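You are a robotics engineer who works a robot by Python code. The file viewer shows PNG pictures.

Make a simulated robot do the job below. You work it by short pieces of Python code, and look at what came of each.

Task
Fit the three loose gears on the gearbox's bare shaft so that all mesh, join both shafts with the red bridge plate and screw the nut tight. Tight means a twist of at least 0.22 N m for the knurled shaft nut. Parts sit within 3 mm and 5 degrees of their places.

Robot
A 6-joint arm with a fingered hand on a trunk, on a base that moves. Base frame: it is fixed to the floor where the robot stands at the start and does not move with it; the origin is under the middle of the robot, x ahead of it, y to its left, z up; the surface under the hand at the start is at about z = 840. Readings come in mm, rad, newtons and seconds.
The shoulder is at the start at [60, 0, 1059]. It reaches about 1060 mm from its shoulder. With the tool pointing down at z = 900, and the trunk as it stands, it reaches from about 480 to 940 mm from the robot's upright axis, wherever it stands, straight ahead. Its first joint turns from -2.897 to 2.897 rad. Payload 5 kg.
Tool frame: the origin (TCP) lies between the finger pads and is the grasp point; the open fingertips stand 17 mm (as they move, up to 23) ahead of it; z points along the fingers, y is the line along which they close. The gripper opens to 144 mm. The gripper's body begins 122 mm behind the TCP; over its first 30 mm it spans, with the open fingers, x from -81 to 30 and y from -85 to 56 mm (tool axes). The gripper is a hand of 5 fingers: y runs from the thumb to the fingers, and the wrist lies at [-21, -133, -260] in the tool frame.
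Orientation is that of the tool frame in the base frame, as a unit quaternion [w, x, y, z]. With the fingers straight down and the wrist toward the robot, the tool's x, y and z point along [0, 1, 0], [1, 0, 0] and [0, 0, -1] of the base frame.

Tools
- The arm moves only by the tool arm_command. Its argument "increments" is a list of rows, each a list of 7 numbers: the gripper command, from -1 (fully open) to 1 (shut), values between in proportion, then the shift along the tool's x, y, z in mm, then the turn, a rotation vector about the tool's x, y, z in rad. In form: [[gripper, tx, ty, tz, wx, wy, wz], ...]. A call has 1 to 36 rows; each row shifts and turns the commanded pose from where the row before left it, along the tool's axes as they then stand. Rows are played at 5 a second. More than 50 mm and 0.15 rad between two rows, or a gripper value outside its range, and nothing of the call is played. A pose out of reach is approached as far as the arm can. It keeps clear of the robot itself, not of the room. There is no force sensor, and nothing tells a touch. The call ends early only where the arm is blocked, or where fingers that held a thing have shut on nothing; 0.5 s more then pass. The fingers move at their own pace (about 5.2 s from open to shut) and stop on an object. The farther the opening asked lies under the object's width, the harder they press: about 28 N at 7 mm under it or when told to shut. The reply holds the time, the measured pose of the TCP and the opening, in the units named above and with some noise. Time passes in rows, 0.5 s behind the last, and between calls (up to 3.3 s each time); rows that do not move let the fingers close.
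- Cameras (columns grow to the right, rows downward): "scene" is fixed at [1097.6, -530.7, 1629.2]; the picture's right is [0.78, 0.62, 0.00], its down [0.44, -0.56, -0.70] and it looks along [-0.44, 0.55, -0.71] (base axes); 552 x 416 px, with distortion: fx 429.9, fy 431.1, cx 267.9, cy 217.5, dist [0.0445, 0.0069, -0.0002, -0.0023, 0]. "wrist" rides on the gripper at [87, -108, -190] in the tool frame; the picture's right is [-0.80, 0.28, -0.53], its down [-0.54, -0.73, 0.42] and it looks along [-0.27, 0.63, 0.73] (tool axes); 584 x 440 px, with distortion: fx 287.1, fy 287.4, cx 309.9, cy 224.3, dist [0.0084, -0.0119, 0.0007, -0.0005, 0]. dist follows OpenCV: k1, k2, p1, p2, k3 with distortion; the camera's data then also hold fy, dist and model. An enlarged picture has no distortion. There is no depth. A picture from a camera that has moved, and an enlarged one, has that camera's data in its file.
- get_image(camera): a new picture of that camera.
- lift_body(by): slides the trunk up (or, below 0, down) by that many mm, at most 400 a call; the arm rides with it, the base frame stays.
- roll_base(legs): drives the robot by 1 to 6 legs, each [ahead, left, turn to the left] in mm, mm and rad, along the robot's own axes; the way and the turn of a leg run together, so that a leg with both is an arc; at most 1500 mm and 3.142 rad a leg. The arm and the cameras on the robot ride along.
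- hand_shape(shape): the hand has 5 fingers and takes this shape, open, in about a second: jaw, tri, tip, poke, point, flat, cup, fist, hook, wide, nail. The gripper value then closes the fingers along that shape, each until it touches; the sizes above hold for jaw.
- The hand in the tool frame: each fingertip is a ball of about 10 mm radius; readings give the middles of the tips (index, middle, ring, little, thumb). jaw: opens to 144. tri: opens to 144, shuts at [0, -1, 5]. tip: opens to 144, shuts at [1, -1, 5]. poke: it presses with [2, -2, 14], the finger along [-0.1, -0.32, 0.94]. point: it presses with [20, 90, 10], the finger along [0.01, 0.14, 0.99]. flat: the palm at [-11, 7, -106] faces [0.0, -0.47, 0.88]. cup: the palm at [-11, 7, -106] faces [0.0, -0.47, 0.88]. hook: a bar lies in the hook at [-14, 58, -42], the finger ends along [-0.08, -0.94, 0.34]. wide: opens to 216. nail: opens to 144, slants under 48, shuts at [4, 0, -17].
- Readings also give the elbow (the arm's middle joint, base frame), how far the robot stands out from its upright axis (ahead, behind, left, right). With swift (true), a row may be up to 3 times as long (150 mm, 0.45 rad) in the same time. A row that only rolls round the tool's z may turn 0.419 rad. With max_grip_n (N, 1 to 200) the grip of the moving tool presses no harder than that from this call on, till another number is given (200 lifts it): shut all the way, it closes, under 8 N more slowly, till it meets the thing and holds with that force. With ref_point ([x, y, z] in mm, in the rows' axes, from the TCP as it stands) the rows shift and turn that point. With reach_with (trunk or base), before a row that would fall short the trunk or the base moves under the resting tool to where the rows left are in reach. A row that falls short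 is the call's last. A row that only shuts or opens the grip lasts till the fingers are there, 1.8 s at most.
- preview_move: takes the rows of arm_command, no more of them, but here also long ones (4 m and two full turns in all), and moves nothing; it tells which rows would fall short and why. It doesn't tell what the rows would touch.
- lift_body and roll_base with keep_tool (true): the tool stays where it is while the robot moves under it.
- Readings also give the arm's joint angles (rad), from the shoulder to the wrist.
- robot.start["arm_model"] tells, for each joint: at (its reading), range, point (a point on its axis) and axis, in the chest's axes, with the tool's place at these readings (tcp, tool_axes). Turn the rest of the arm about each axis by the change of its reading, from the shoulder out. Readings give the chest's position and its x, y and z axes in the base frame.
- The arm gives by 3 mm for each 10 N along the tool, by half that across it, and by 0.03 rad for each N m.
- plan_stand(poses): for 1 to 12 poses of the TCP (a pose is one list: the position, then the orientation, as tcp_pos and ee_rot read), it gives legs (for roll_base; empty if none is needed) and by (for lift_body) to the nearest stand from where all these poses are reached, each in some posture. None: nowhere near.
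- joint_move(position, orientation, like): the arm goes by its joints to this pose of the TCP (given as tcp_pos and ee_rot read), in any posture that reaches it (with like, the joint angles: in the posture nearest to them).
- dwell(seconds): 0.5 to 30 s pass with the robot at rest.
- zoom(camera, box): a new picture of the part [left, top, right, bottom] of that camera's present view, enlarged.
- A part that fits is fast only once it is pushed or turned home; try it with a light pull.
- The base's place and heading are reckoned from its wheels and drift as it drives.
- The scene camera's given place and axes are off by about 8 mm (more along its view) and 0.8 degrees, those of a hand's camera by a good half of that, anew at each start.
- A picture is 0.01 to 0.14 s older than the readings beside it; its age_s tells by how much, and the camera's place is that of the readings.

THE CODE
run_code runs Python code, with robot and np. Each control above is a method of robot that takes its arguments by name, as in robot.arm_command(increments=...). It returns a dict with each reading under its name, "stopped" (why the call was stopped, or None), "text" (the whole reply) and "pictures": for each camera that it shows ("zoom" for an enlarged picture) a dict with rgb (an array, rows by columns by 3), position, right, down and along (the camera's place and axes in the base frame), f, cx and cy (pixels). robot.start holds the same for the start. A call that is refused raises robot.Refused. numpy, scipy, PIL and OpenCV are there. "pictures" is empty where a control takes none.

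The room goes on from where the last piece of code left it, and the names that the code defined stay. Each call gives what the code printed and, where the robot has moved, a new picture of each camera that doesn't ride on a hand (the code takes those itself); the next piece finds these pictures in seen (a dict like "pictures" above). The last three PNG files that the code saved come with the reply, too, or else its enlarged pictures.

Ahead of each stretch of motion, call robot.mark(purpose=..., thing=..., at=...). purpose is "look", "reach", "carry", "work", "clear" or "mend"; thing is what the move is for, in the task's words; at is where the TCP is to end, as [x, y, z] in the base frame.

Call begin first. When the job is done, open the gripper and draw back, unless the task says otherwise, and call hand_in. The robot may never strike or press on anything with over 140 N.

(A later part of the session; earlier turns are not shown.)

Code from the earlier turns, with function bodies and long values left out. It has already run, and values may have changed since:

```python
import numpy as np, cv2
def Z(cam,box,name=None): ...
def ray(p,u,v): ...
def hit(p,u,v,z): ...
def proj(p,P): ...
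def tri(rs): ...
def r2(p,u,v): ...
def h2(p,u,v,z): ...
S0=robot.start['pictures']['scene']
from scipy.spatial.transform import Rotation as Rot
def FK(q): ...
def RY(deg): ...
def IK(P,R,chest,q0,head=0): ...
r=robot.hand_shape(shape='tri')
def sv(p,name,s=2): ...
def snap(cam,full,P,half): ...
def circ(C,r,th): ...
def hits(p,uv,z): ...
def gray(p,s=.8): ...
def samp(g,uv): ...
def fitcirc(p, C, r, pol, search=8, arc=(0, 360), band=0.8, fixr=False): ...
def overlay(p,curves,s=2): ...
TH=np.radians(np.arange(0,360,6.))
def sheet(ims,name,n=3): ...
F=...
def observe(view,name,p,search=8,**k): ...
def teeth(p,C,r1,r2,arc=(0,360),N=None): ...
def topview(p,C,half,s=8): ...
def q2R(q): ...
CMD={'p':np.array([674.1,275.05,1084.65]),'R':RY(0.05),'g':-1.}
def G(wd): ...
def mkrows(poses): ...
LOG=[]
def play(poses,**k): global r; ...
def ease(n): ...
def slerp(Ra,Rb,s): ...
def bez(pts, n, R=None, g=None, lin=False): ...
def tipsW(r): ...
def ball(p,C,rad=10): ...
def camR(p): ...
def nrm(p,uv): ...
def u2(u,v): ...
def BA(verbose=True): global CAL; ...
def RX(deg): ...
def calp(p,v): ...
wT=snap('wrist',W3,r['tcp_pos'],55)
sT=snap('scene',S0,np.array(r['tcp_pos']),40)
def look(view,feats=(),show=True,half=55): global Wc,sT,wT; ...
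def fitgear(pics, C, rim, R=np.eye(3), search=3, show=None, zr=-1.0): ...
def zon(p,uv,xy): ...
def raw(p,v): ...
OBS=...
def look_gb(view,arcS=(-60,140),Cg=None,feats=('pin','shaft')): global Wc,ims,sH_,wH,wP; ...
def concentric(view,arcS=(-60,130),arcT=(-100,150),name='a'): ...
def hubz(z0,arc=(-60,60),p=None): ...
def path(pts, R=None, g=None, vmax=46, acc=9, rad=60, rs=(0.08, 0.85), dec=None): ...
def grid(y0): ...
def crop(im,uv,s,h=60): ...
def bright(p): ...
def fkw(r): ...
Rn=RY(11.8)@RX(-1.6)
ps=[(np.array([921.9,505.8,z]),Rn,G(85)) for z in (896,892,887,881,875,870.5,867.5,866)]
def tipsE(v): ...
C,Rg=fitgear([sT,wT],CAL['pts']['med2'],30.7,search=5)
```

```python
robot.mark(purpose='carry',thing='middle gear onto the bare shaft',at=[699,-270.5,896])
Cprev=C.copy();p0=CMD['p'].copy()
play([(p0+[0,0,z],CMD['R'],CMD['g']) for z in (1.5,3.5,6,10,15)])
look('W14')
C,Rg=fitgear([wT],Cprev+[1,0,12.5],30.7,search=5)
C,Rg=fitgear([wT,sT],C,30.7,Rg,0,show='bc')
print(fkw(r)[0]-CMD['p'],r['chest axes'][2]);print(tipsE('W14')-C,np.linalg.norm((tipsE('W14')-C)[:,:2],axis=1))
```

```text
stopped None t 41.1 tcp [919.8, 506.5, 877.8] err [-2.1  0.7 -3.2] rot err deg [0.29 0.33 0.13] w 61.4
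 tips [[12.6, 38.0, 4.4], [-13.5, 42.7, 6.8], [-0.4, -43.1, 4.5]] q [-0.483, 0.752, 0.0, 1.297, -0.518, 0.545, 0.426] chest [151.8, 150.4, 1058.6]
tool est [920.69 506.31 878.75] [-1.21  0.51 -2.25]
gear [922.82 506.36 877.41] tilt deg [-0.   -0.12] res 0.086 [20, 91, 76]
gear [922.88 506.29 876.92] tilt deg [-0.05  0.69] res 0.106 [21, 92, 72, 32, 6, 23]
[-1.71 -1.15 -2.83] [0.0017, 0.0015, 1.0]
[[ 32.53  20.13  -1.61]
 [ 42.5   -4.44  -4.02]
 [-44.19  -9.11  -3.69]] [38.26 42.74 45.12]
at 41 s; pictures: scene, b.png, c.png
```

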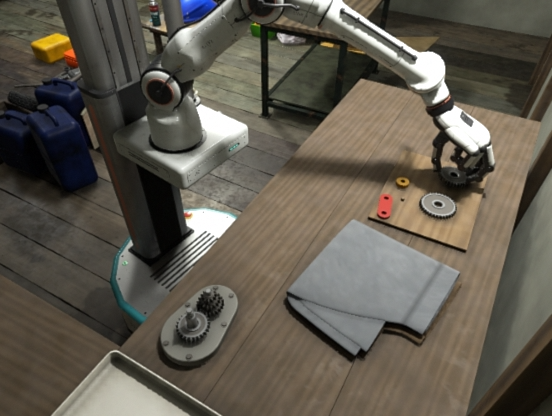

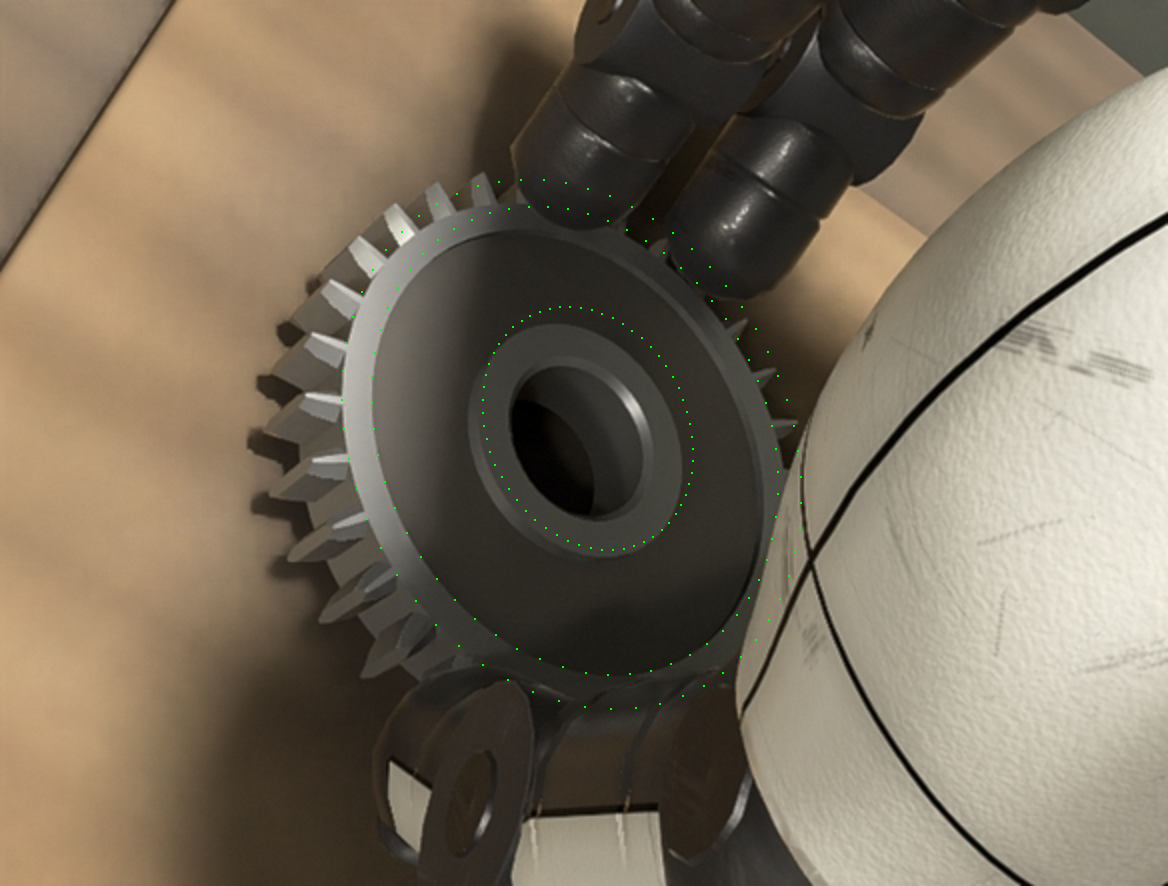

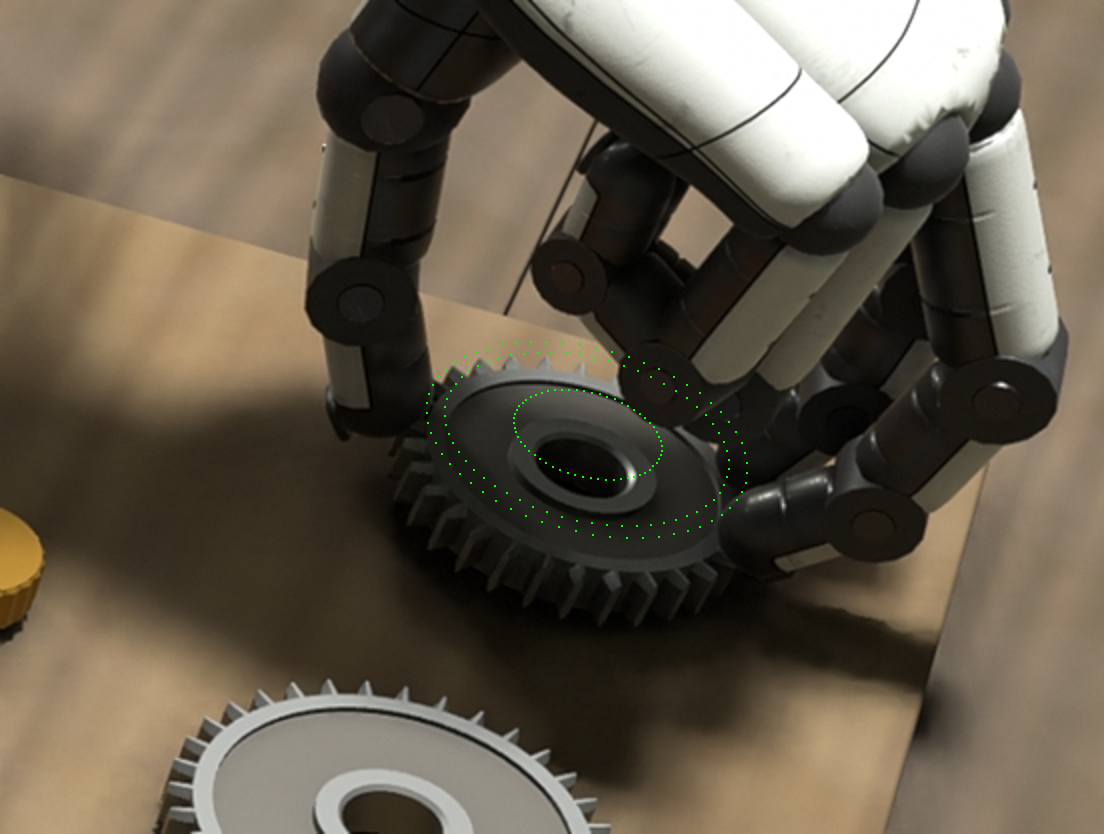

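```python
sv(Wc,'a')
best=None
for tl in (4,7,10):
  for dz in (3,5,7):
    Ri=Rot.from_rotvec(np.radians(tl)*np.array([-.3,.95,0])).as_matrix()
    Ci=tri([r2(wT,580,440),r2(sT,584,467)])[0] if dz==5 else None
    if Ci is None: continue
    print(Ci)
    C,Rg=fitgear([wT,sT],Ci,30.7,Ri,0);C,Rg=fitgear([wT,sT],C,30.7,Rg,0,show='bc')
print('lowest rim',(C+circ([0,0,-13],39.4,TH)@Rg.T)[:,2].min(),'lowest hub',(C+circ([0,0,-14],16,TH)@Rg.T)[:,2].min())
t_=(tipsE('W14')-C)@Rg;print(t_,np.linalg.norm(t_[:,:2],axis=1));print(r['text'])
```

```text
[924.91 504.32 869.83]
gear [924.92 504.43 870.67] tilt deg [-0.72  4.17] res 0.11 [143, 135, 114, 60, 60, 71]
gear [924.9  504.44 870.72] tilt deg [-0.62  4.21] res 0.101 [142, 136, 115, 57, 55, 71]
[924.91 504.32 869.83]
gear [924.73 504.49 870.29] tilt deg [-1.55  6.34] res 0.128 [89, 158, 76, 64, 39, 57]
gear [924.73 504.49 870.3 ] tilt deg [-1.54  6.35] res 0.129 [89, 161, 76, 63, 39, 57]
[924.91 504.32 869.83]
gear [924.98 504.4  870.56] tilt deg [-0.89  4.15] res 0.121 [143, 135, 112, 64, 58, 64]
gear [924.92 504.43 870.66] tilt deg [-0.73  4.16] res 0.11 [143, 135, 115, 57, 61, 71]
lowest rim 854.7984956490534 lowest hub 855.5234533154979
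[[ 30.06  21.92   7.12]
 [ 40.19  -2.63   5.13]
 [-46.3   -7.26  -0.89]] [37.2  40.28 46.87]
time_s: 41.1
tcp_pos: [919.8, 506.5, 877.8]
ee_rot: [0.005, 0.63, 0.777, 0.011]
width: 61.4
shape: tri
fingertips: [[12.6, 38.0, 4.4], [-13.5, 42.7, 6.8], [-36.4, -6.3, -92.9], [-52.0, -8.2, -100.2], [-0.4, -43.1, 4.5]]
joint angles: [-0.483, 0.752, 0.0, 1.297, -0.518, 0.545, 0.426]
elbow: [448.8, 273.3, 1289.3]
joints allow a turn about the tool's z of: [1.047, 0.0]
trunk travel left (down, up): [-468.0, 122.0]
robot x, y, heading: [148.6, 151.7, 0.006]
stands out: [866.0, 319.0, 431.0, 319.0]
chest position: [151.8, 150.4, 1058.6]
chest axes: [[1.0, 0.0023, -0.0017], [-0.0023, 1.0, -0.0015], [0.0017, 0.0015, 1.0]]
at 41 s; pictures: a.png, b.png, c.png
```

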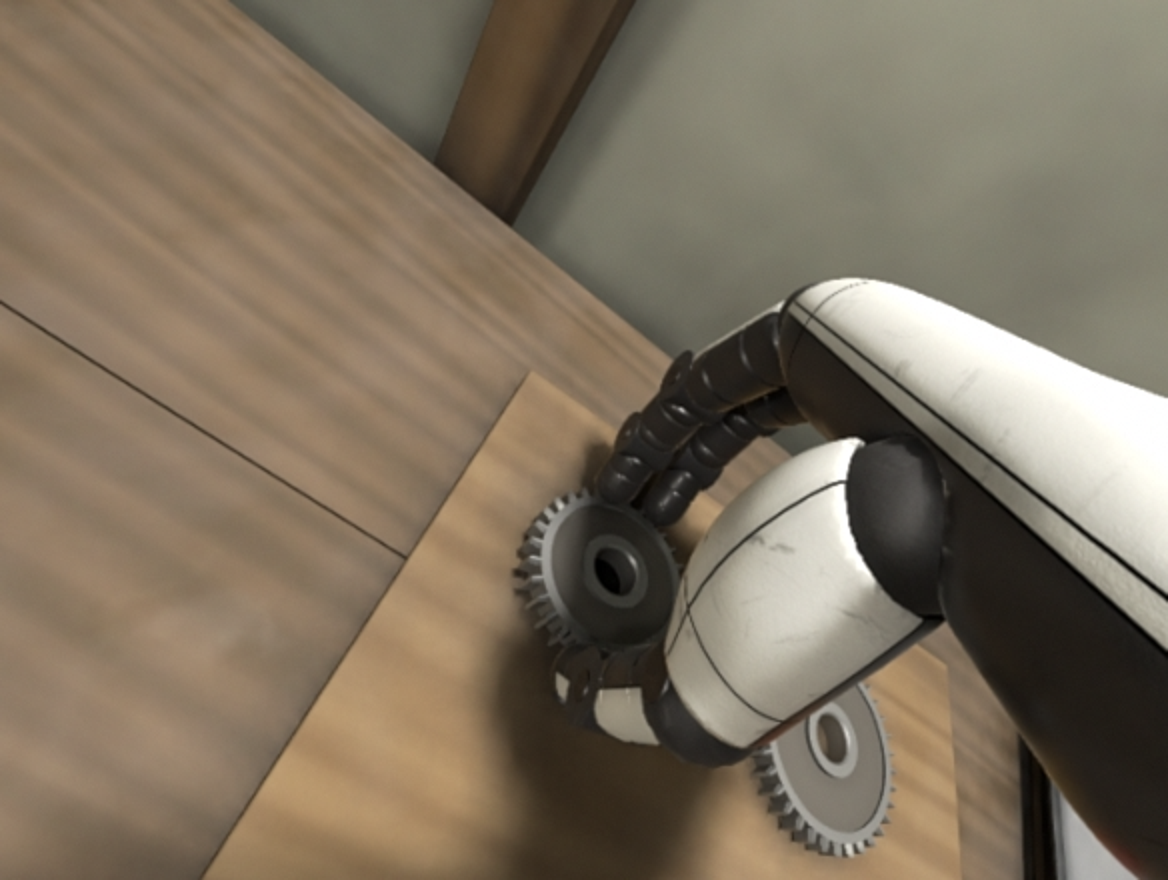

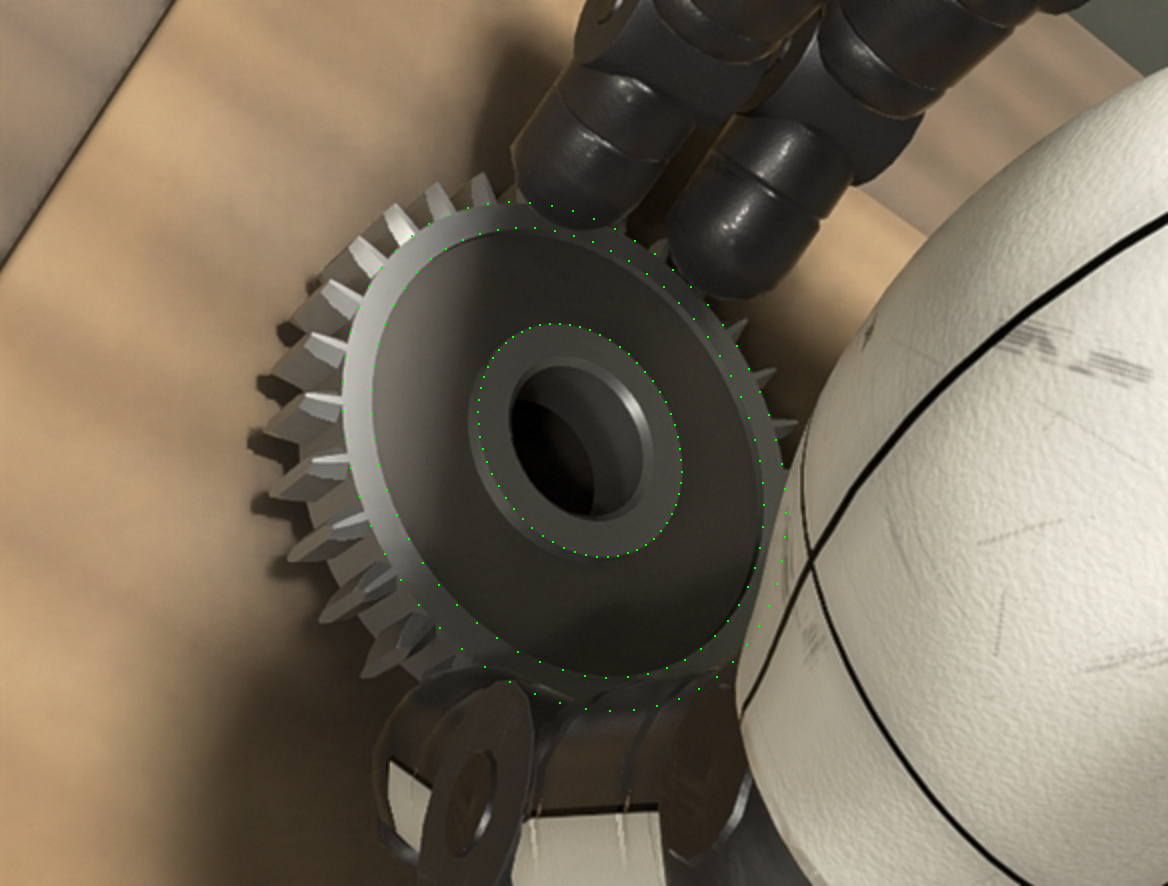

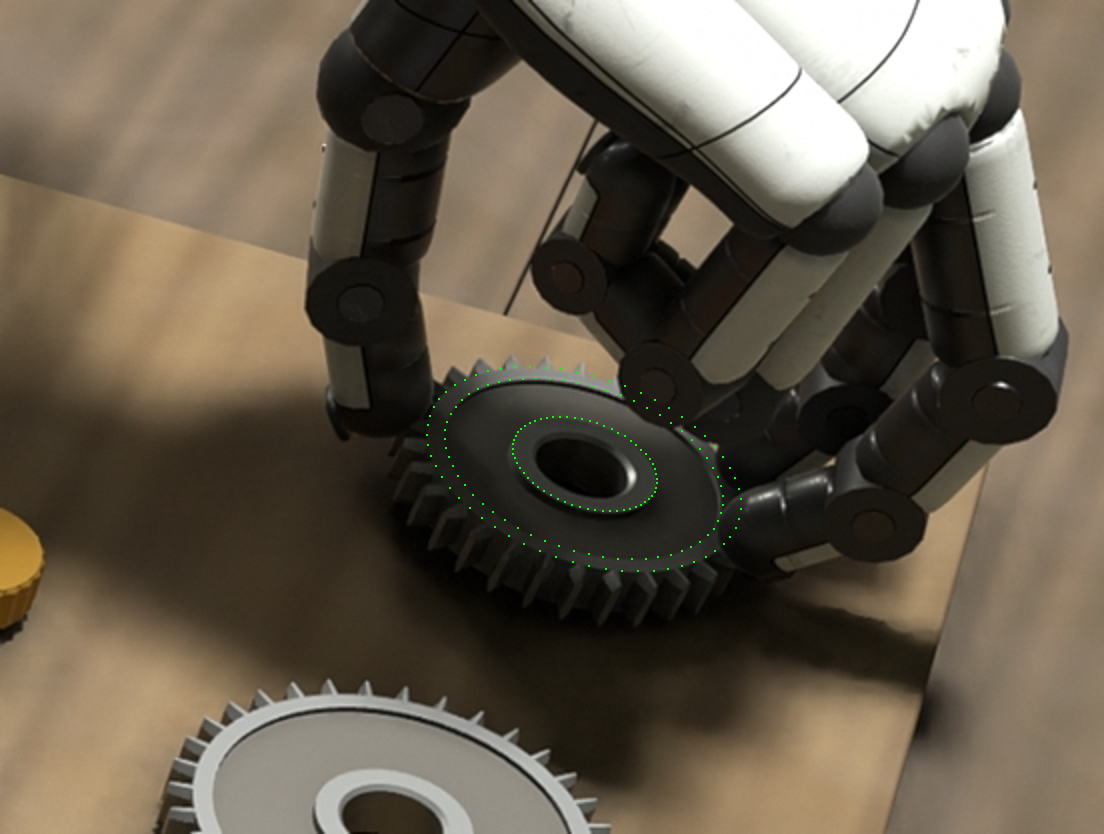

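```python
F['g14']=(C.copy(),16.05,1)
ims=[observe('W14','big',calp(snap('wrist',Wc,F['big'][0],30),'W14'),4,arc=(60,270))]
OBS+=[('W14','g14',wT,proj(wT,fitgear([wT],C,30.7,Rg,0)[0])[0],1),('S','g14',sT,proj(sT,fitgear([sT],C,30.7,Rg,0)[0])[0],1)]
BA(False);print(CAL['tool']['W14'][0]-CMD['p'],CAL['pts']['g14'])
wT=calp(wT,'W14');sT=calp(sT,'S')
C,Rg=fitgear([wT,sT],CAL['pts']['g14'],30.7,Rg,0)
a=calp(snap('wrist',Wc,tipsE('W14')[:2].mean(0),25),'W14');b=calp(snap('scene',S0,C,25),'S')
overlay(bright(a),[ball(a,c,8.5) for c in tipsE('W14')]).save('b.png')
overlay(bright(b),[ball(b,c,8.5) for c in tipsE('W14')],3).save('c.png')
sheet(ims,'a')
```

```text
W14 big [937.56 370.42 866.97] 15.95 0.017
gear [925.55 504.27 869.88] tilt deg [-1.08  4.22] res 0.064 [143, 137, 107]
gear [925.18 501.92 872.18] tilt deg [-1.27  4.25] res 0.086 [90, 73, 75]
[-1.36  0.22 -2.31] [924.84 504.22 870.61]
gear [924.88 504.19 870.61] tilt deg [-1.18  4.56] res 0.094 [143, 134, 115, 83, 74, 71]
at 41 s; pictures: b.png, c.png, a.png
```

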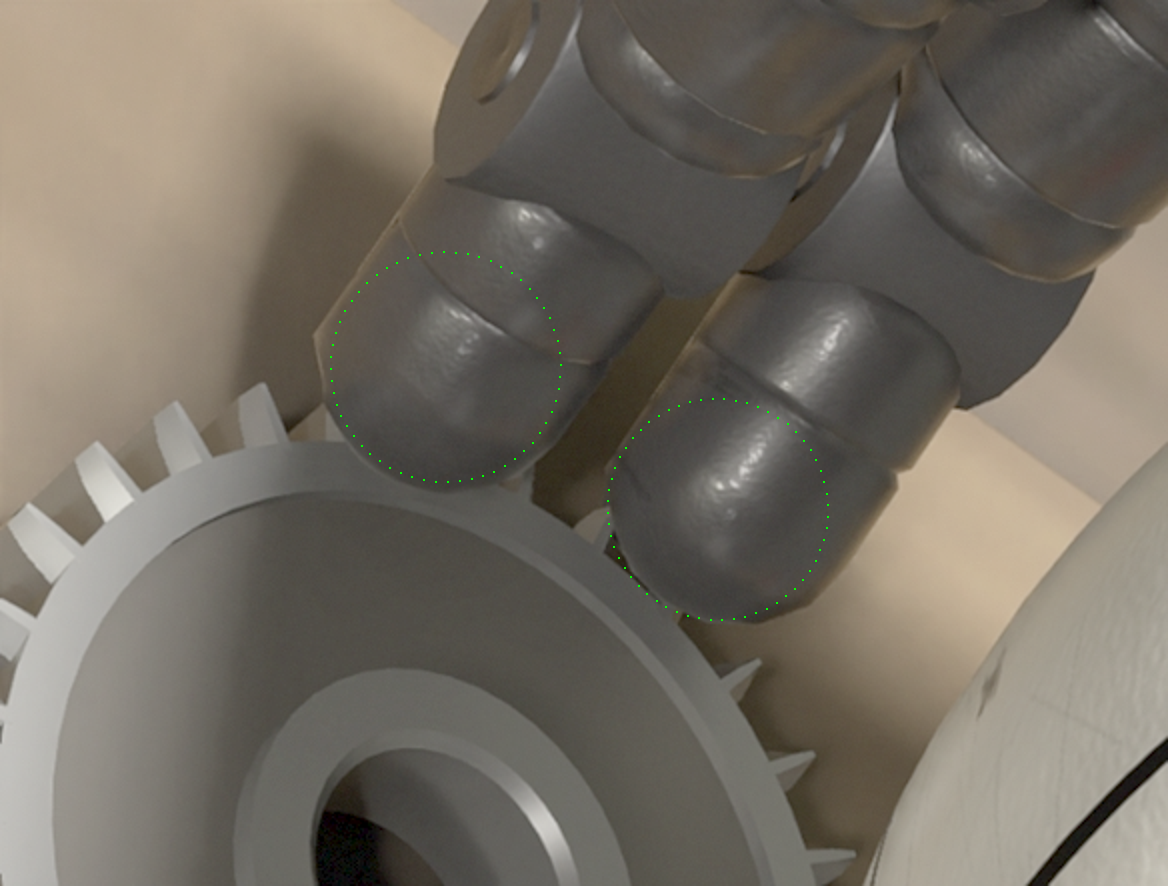

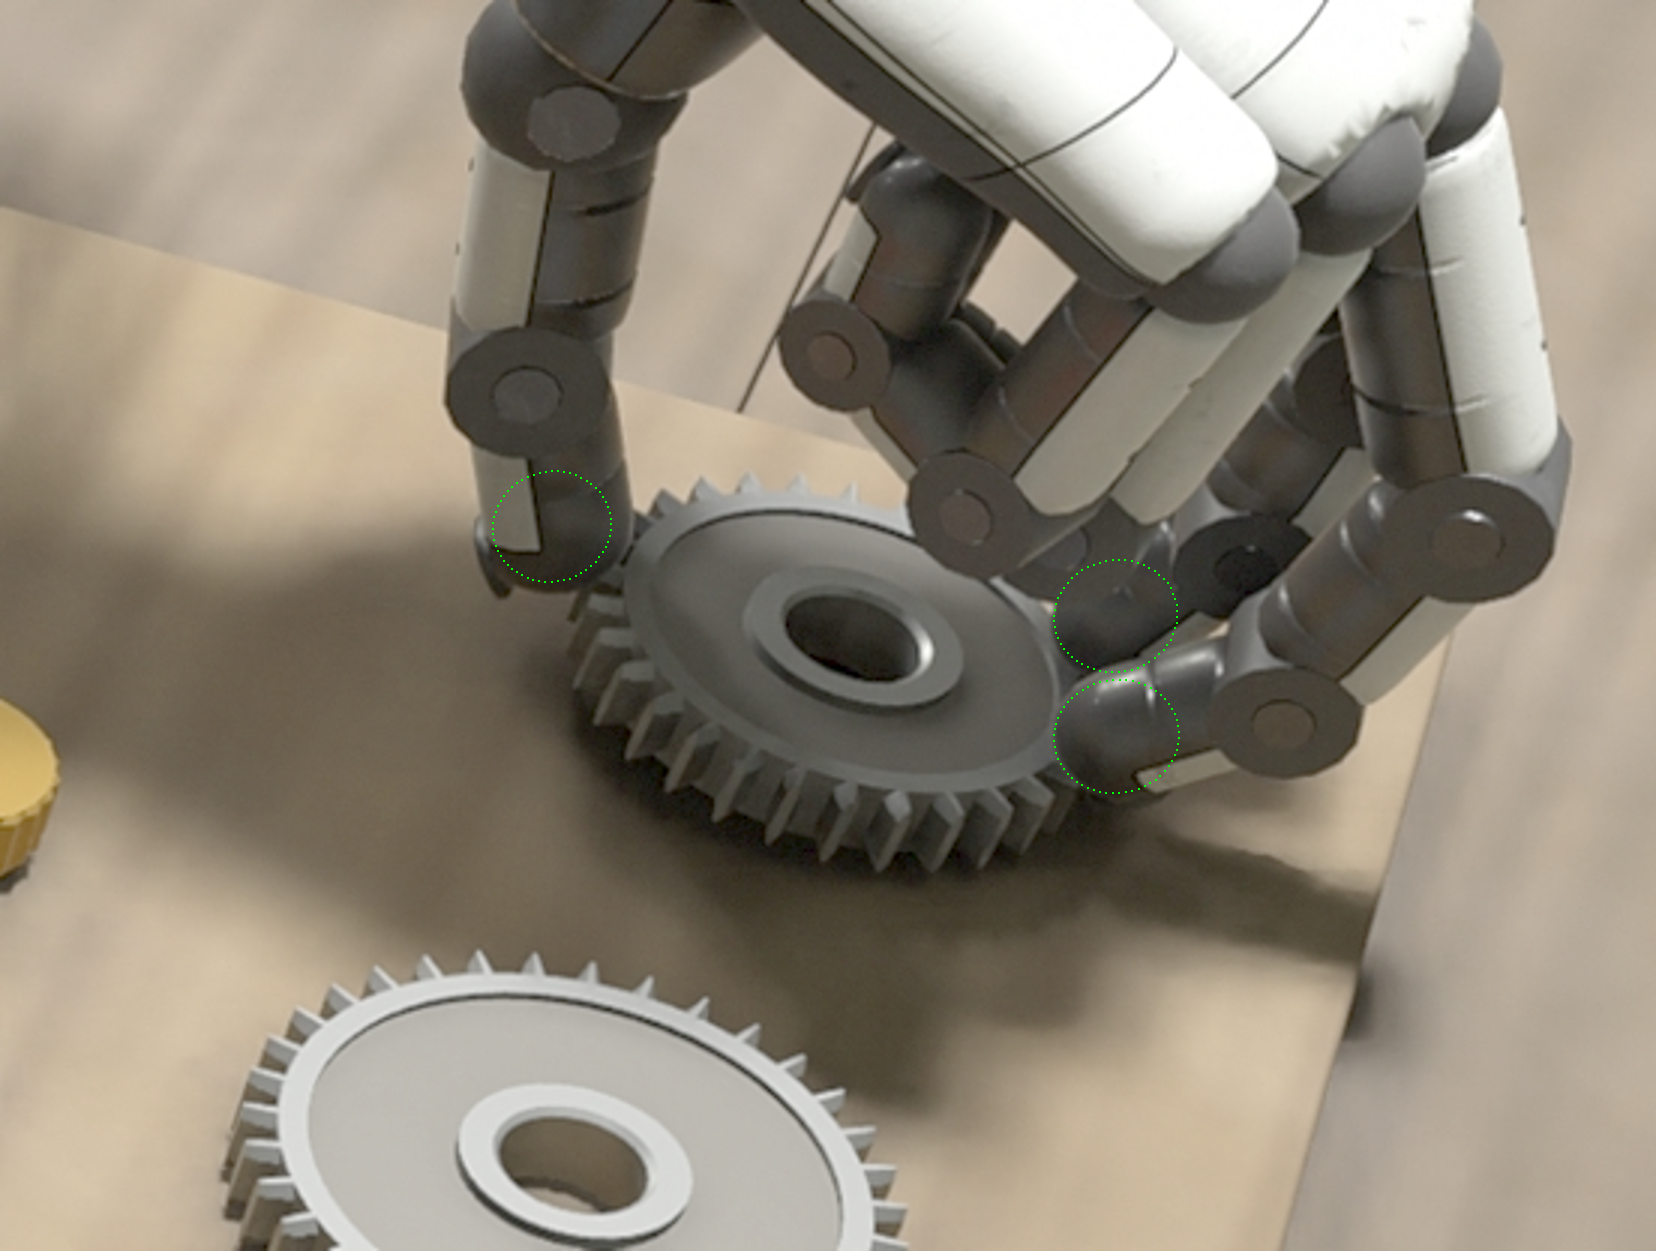

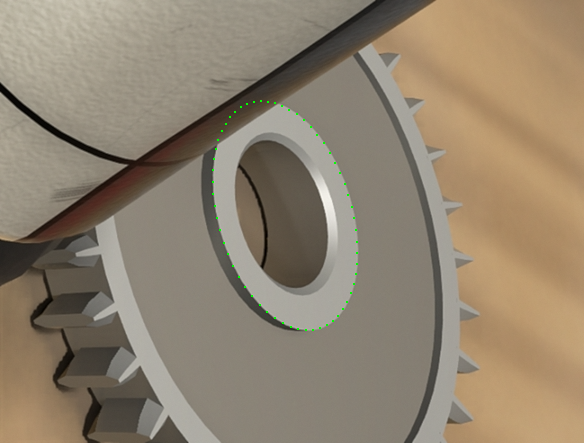

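```python
for c,rr in LOG: print(round(72*(1-c['g']),1),rr['time_s'],rr['width'],rr['fingertips'])
# close views of gear profile (big gear, untouched) and the board's corners
p=calp(snap('scene',S0,CAL['pts']['big']-[0,0,7],30),'S');B=CAL['pts']['big']
overlay(bright(p),[circ(B-[0,0,.9],45.7,TH),circ(B-[0,0,13],45.7,TH),circ(B-[0,0,13],40.7,TH)],3).save('a.png')
S1=calp(robot.get_image(camera='scene')['pictures']['scene'],'S')
pb=calp(Z('scene',[350,135,510,255]),'S');topview(pb,[885,400,853],200,2).save('b.png')
p=calp(snap('wrist',Wc,C+[5,38,-12],15),'W14');sv(bright(p),'c')
```

```text
86.0 6.4 85.2 [[12.4, 53.6, 6.2], [-13.1, 53.0, 6.0], [-34.9, -10.0, -79.5], [-51.5, -12.3, -87.8], [0.2, -53.8, 3.5]]
78.0 7.8 77.8 [[11.6, 49.3, 5.6], [-11.8, 49.0, 5.6], [-35.0, -9.4, -77.8], [-52.3, -12.2, -87.4], [-1.0, -49.3, 3.6]]
52.0 9.8 58.9 [[12.6, 39.0, 4.4], [-13.4, 38.5, 6.0], [-35.3, -9.7, -87.8], [-50.9, -9.6, -95.9], [0.3, -40.5, 4.4]]
52.0 10.9 58.5 [[12.6, 39.0, 4.4], [-13.4, 38.5, 6.0], [-36.1, -5.7, -92.8], [-52.1, -8.9, -99.9], [0.3, -40.5, 4.4]]
52.0 17.4 58.6 [[11.7, 39.6, 5.6], [-13.4, 38.5, 6.0], [-36.1, -5.7, -92.8], [-52.1, -8.9, -99.9], [0.3, -40.5, 4.4]]
52.0 19.2 58.6 [[11.7, 39.6, 5.6], [-13.4, 38.5, 6.0], [-36.1, -5.7, -92.8], [-52.1, -8.9, -99.9], [0.3, -40.5, 4.4]]
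52.0 21.4 56.5 [[11.7, 39.6, 5.6], [-12.9, 39.1, 4.2], [-36.1, -5.7, -92.8], [-52.1, -8.9, -99.9], [-1.3, -39.7, 3.6]]
52.0 22.8 56.5 [[11.7, 39.6, 5.6], [-13.4, 37.6, 5.2], [-36.1, -5.7, -92.8], [-52.1, -8.9, -99.9], [-0.2, -39.9, 4.4]]
92.0 25.4 91.5 [[12.4, 55.9, 6.3], [-12.7, 55.8, 4.9], [-34.6, -10.8, -78.1], [-51.4, -12.1, -87.8], [0.1, -56.7, 3.5]]
92.0 31.7 91.5 [[12.4, 55.9, 6.3], [-12.7, 55.8, 4.9], [-34.6, -10.8, -78.1], [-51.4, -12.1, -87.8], [0.1, -56.7, 3.5]]
64.0 33.9 69.2 [[13.1, 44.1, 5.2], [-12.8, 44.0, 5.2], [-34.3, -8.9, -88.8], [-51.9, -9.8, -96.7], [-0.2, -46.8, 3.7]]
64.0 35.9 64.3 [[12.4, 42.4, 5.9], [-12.7, 42.1, 5.5], [-34.6, -9.9, -78.5], [-50.7, -12.7, -87.8], [0.1, -42.6, 3.5]]
85.0 37.9 82.3 [[12.8, 52.4, 6.4], [-13.5, 51.5, 5.7], [-34.6, -9.9, -78.5], [-50.7, -12.7, -87.8], [-0.1, -54.1, 4.0]]
50.0 39.6 67.2 [[12.4, 42.0, 5.0], [-12.9, 44.0, 5.5], [-35.4, -9.0, -91.2], [-52.8, -8.9, -98.5], [-1.0, -48.6, 3.7]]
50.0 41.1 61.4 [[12.6, 38.0, 4.4], [-13.5, 42.7, 6.8], [-36.4, -6.3, -92.9], [-52.0, -8.2, -100.2], [-0.4, -43.1, 4.5]]
at 41 s; pictures: a.png, b.png, c.png
```

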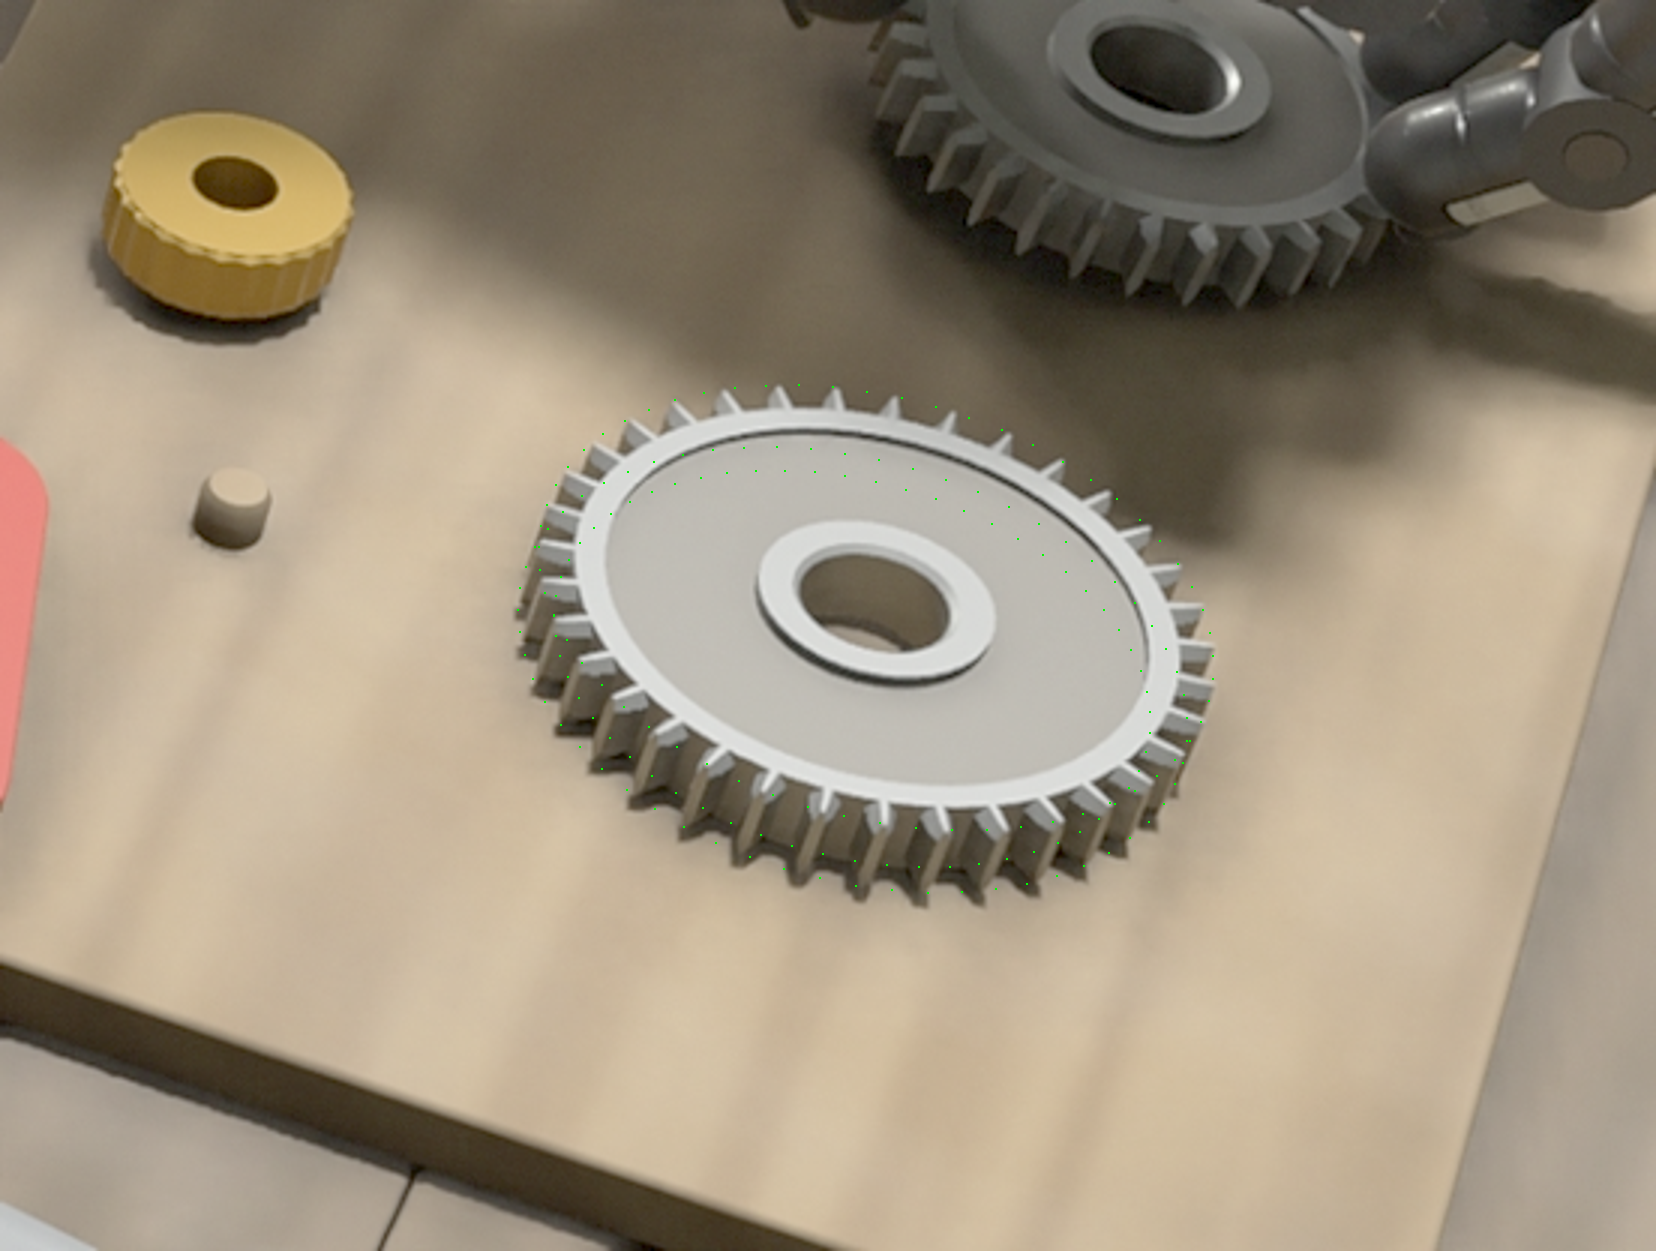

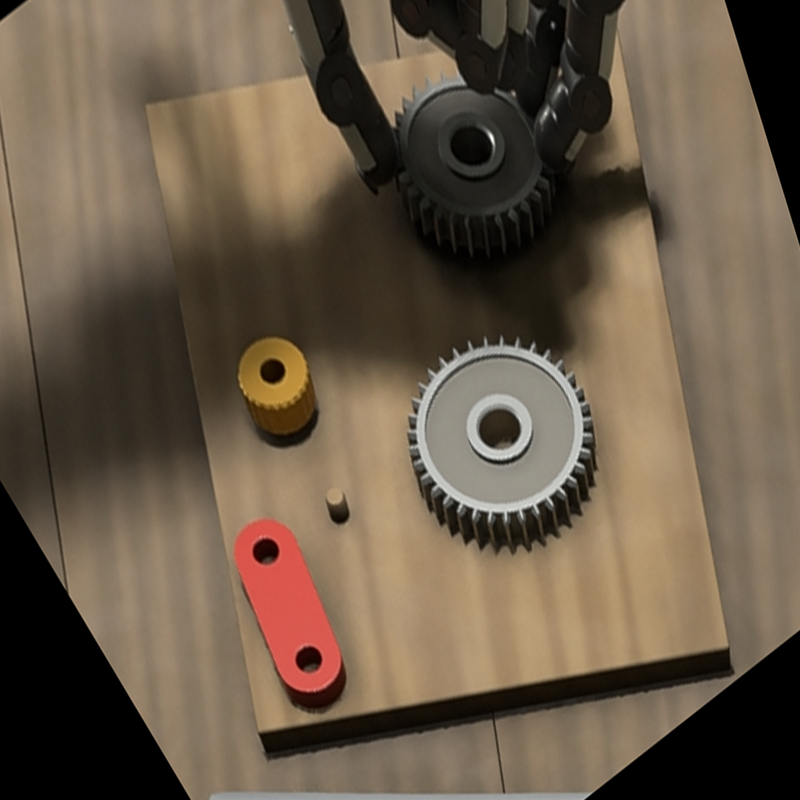

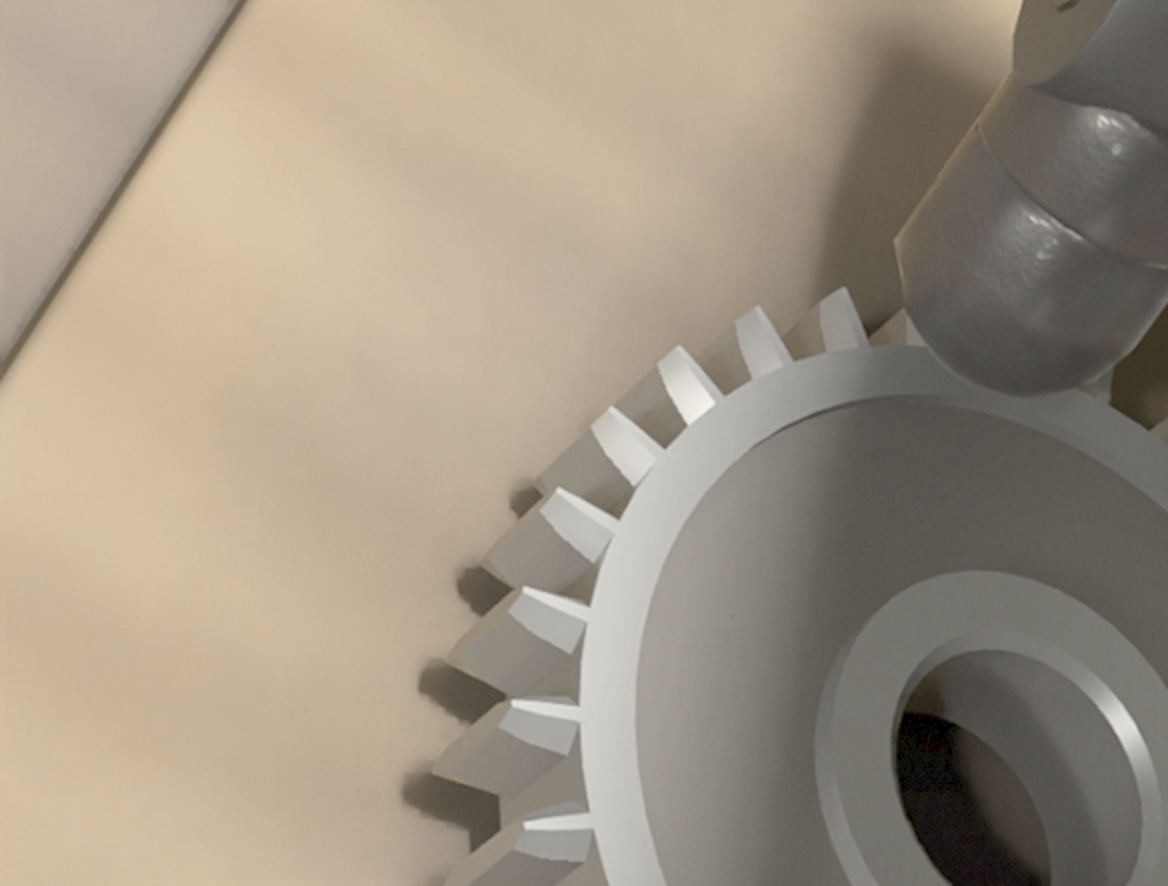

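```python
robot.mark(purpose='mend',thing='middle gear',at=[921.9,505.8,868])
r=robot.dwell(seconds=0.5);print(r['text'])
look('W15')
print(fkw(r)[0]-CMD['p'])
C,Rg=fitgear([wT,sT],C,30.7,Rg,0,show='bc')
```

```text
time_s: 41.6
tcp_pos: [919.9, 506.6, 878.3]
ee_rot: [0.006, 0.63, 0.777, 0.011]
width: 61.4
shape: tri
fingertips: [[12.6, 38.0, 4.4], [-13.5, 42.7, 6.8], [-36.4, -6.3, -92.9], [-52.0, -8.2, -100.2], [-0.4, -43.1, 4.5]]
joint angles: [-0.483, 0.752, 0.0, 1.297, -0.518, 0.545, 0.426]
elbow: [448.8, 273.3, 1289.3]
trunk travel left (down, up): [-468.0, 122.0]
robot x, y, heading: [148.6, 151.7, 0.006]
stands out: [866.0, 319.0, 431.0, 319.0]
chest position: [151.8, 150.4, 1058.7]
chest axes: [[1.0, 0.0024, -0.0017], [-0.0024, 1.0, -0.0015], [0.0017, 0.0015, 1.0]]
tool est [920.75 506.39 879.05] [-1.15  0.59 -1.95]
[-1.75 -1.07 -2.73]
gear [924.88 504.55 871.09] tilt deg [-1.16  4.46] res 0.102 [144, 131, 114, 80, 62, 68]
at 42 s; pictures: scene, b.png, c.png
```

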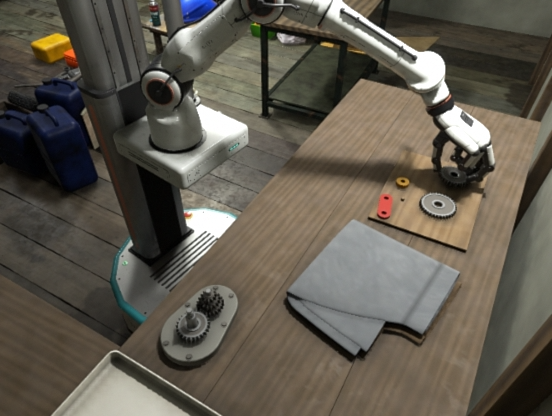

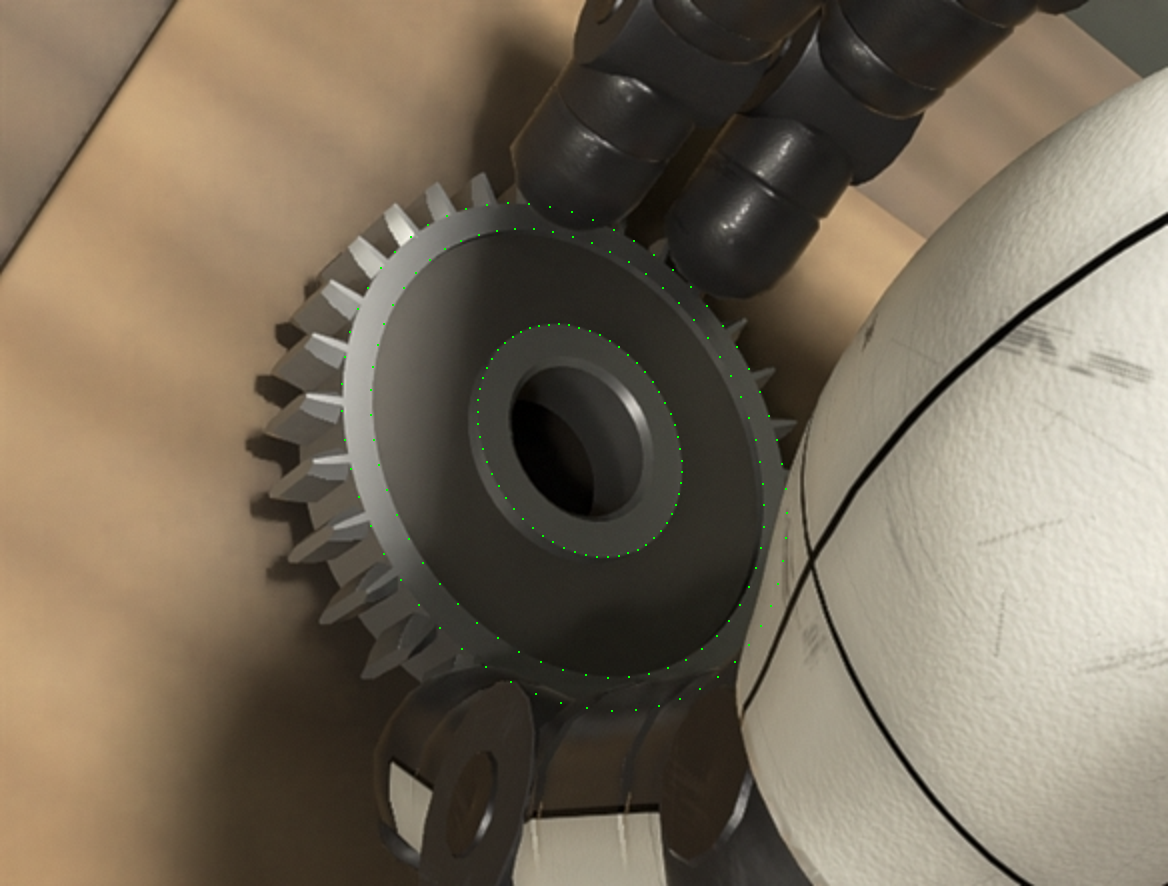

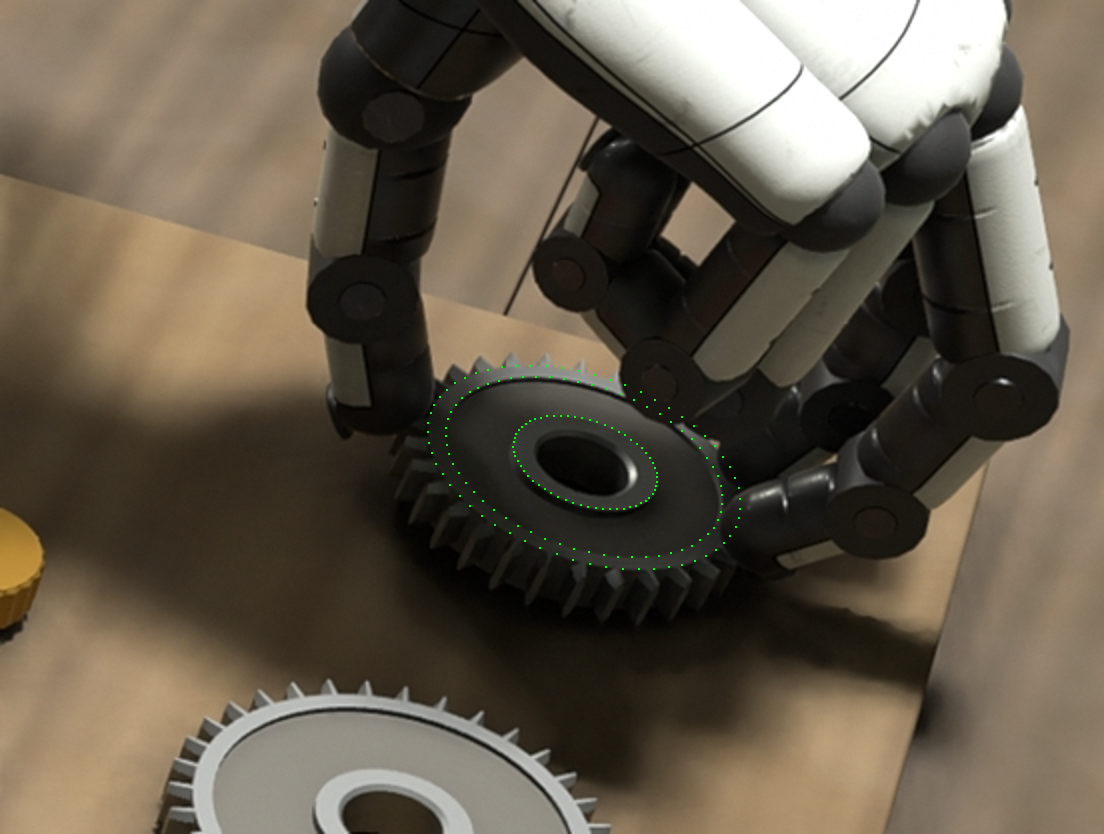

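```python
def inhand(v,p,C0,rim,R0_=np.eye(3),search=0):
    Cw,Rw=fitgear([p],C0,rim,R0_,search);Cw,Rw=fitgear([p],Cw,rim,Rw,0);T_,R_=CAL['tool'][v]
    c,n=R_.T@(Cw-T_),R_.T@Rw[:,2];print('in hand',c,'normal deg',np.degrees(n[:2]));return c,n
h15=inhand('W15',wT,C,30.7,Rg)
robot.mark(purpose='carry',thing='middle gear onto the bare shaft',at=[696,-269,902])
def lev(n): 
    a=np.cross(n,[0,0,1]);return Rot.from_rotvec(a/np.linalg.norm(a)*np.arcsin(np.linalg.norm(a))).as_matrix()
play(bez([CMD['p']+[0,0,20]],5,lev(Rg[:,2])@CMD['R']))
look('W16');T_,R_=CAL['tool']['W16']
h16=inhand('W16',wT,T_+R_@h15[0],30.7)
C,Rg=fitgear([wT,sT],T_+R_@h16[0],30.7,search=0,show='b')
print(fkw(r)[0]-CMD['p'],r['chest axes'][2])
sv(bright(snap('scene',S0,C,25)),'c',3)
topview(wT,C-[0,0,.85],42,8).save('a.png');print(teeth(wT,C-[0,0,.85],35.7,38,N=30))
```

```text
gear [925.61 504.3  870.15] tilt deg [-0.91  4.29] res 0.069 [144, 136, 109]
gear [925.61 504.3  870.15] tilt deg [-0.91  4.29] res 0.069 [144, 136, 109]
in hand [-3.08  4.12  8.99] normal deg [0.27 5.76]
stopped None t 43.6 tcp [920.7, 506.9, 902.0] err [-1.2  1.1  1. ] rot err deg [-0.09  0.31  0.15] w 61.4
 tips [[12.6, 38.0, 4.4], [-13.5, 42.7, 6.8], [-0.4, -43.1, 4.5]] q [-0.492, 0.686, 0.0, 1.379, -0.635, 0.457, 0.585] chest [151.7, 150.3, 1058.7]
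tool est [920.86 506.29 901.41] [-1.04  0.49  0.41]
gear [926.15 504.39 893.03] tilt deg [0.21 0.25] res 0.066 [146, 137, 106]
gear [926.15 504.39 893.03] tilt deg [0.21 0.26] res 0.067 [147, 137, 106]
in hand [-2.97  3.91  8.81] normal deg [-0.08  6.01]
gear [925.57 504.72 893.81] tilt deg [0.05 0.57] res 0.105 [148, 137, 103, 93, 73, 63]
[-1.01 -0.73  0.54] [0.0016, 0.0015, 1.0]
(30, np.float64(5.473454207862641), np.float64(0.44685511703522796))
at 44 s; pictures: scene, b.png, c.png, a.png
```

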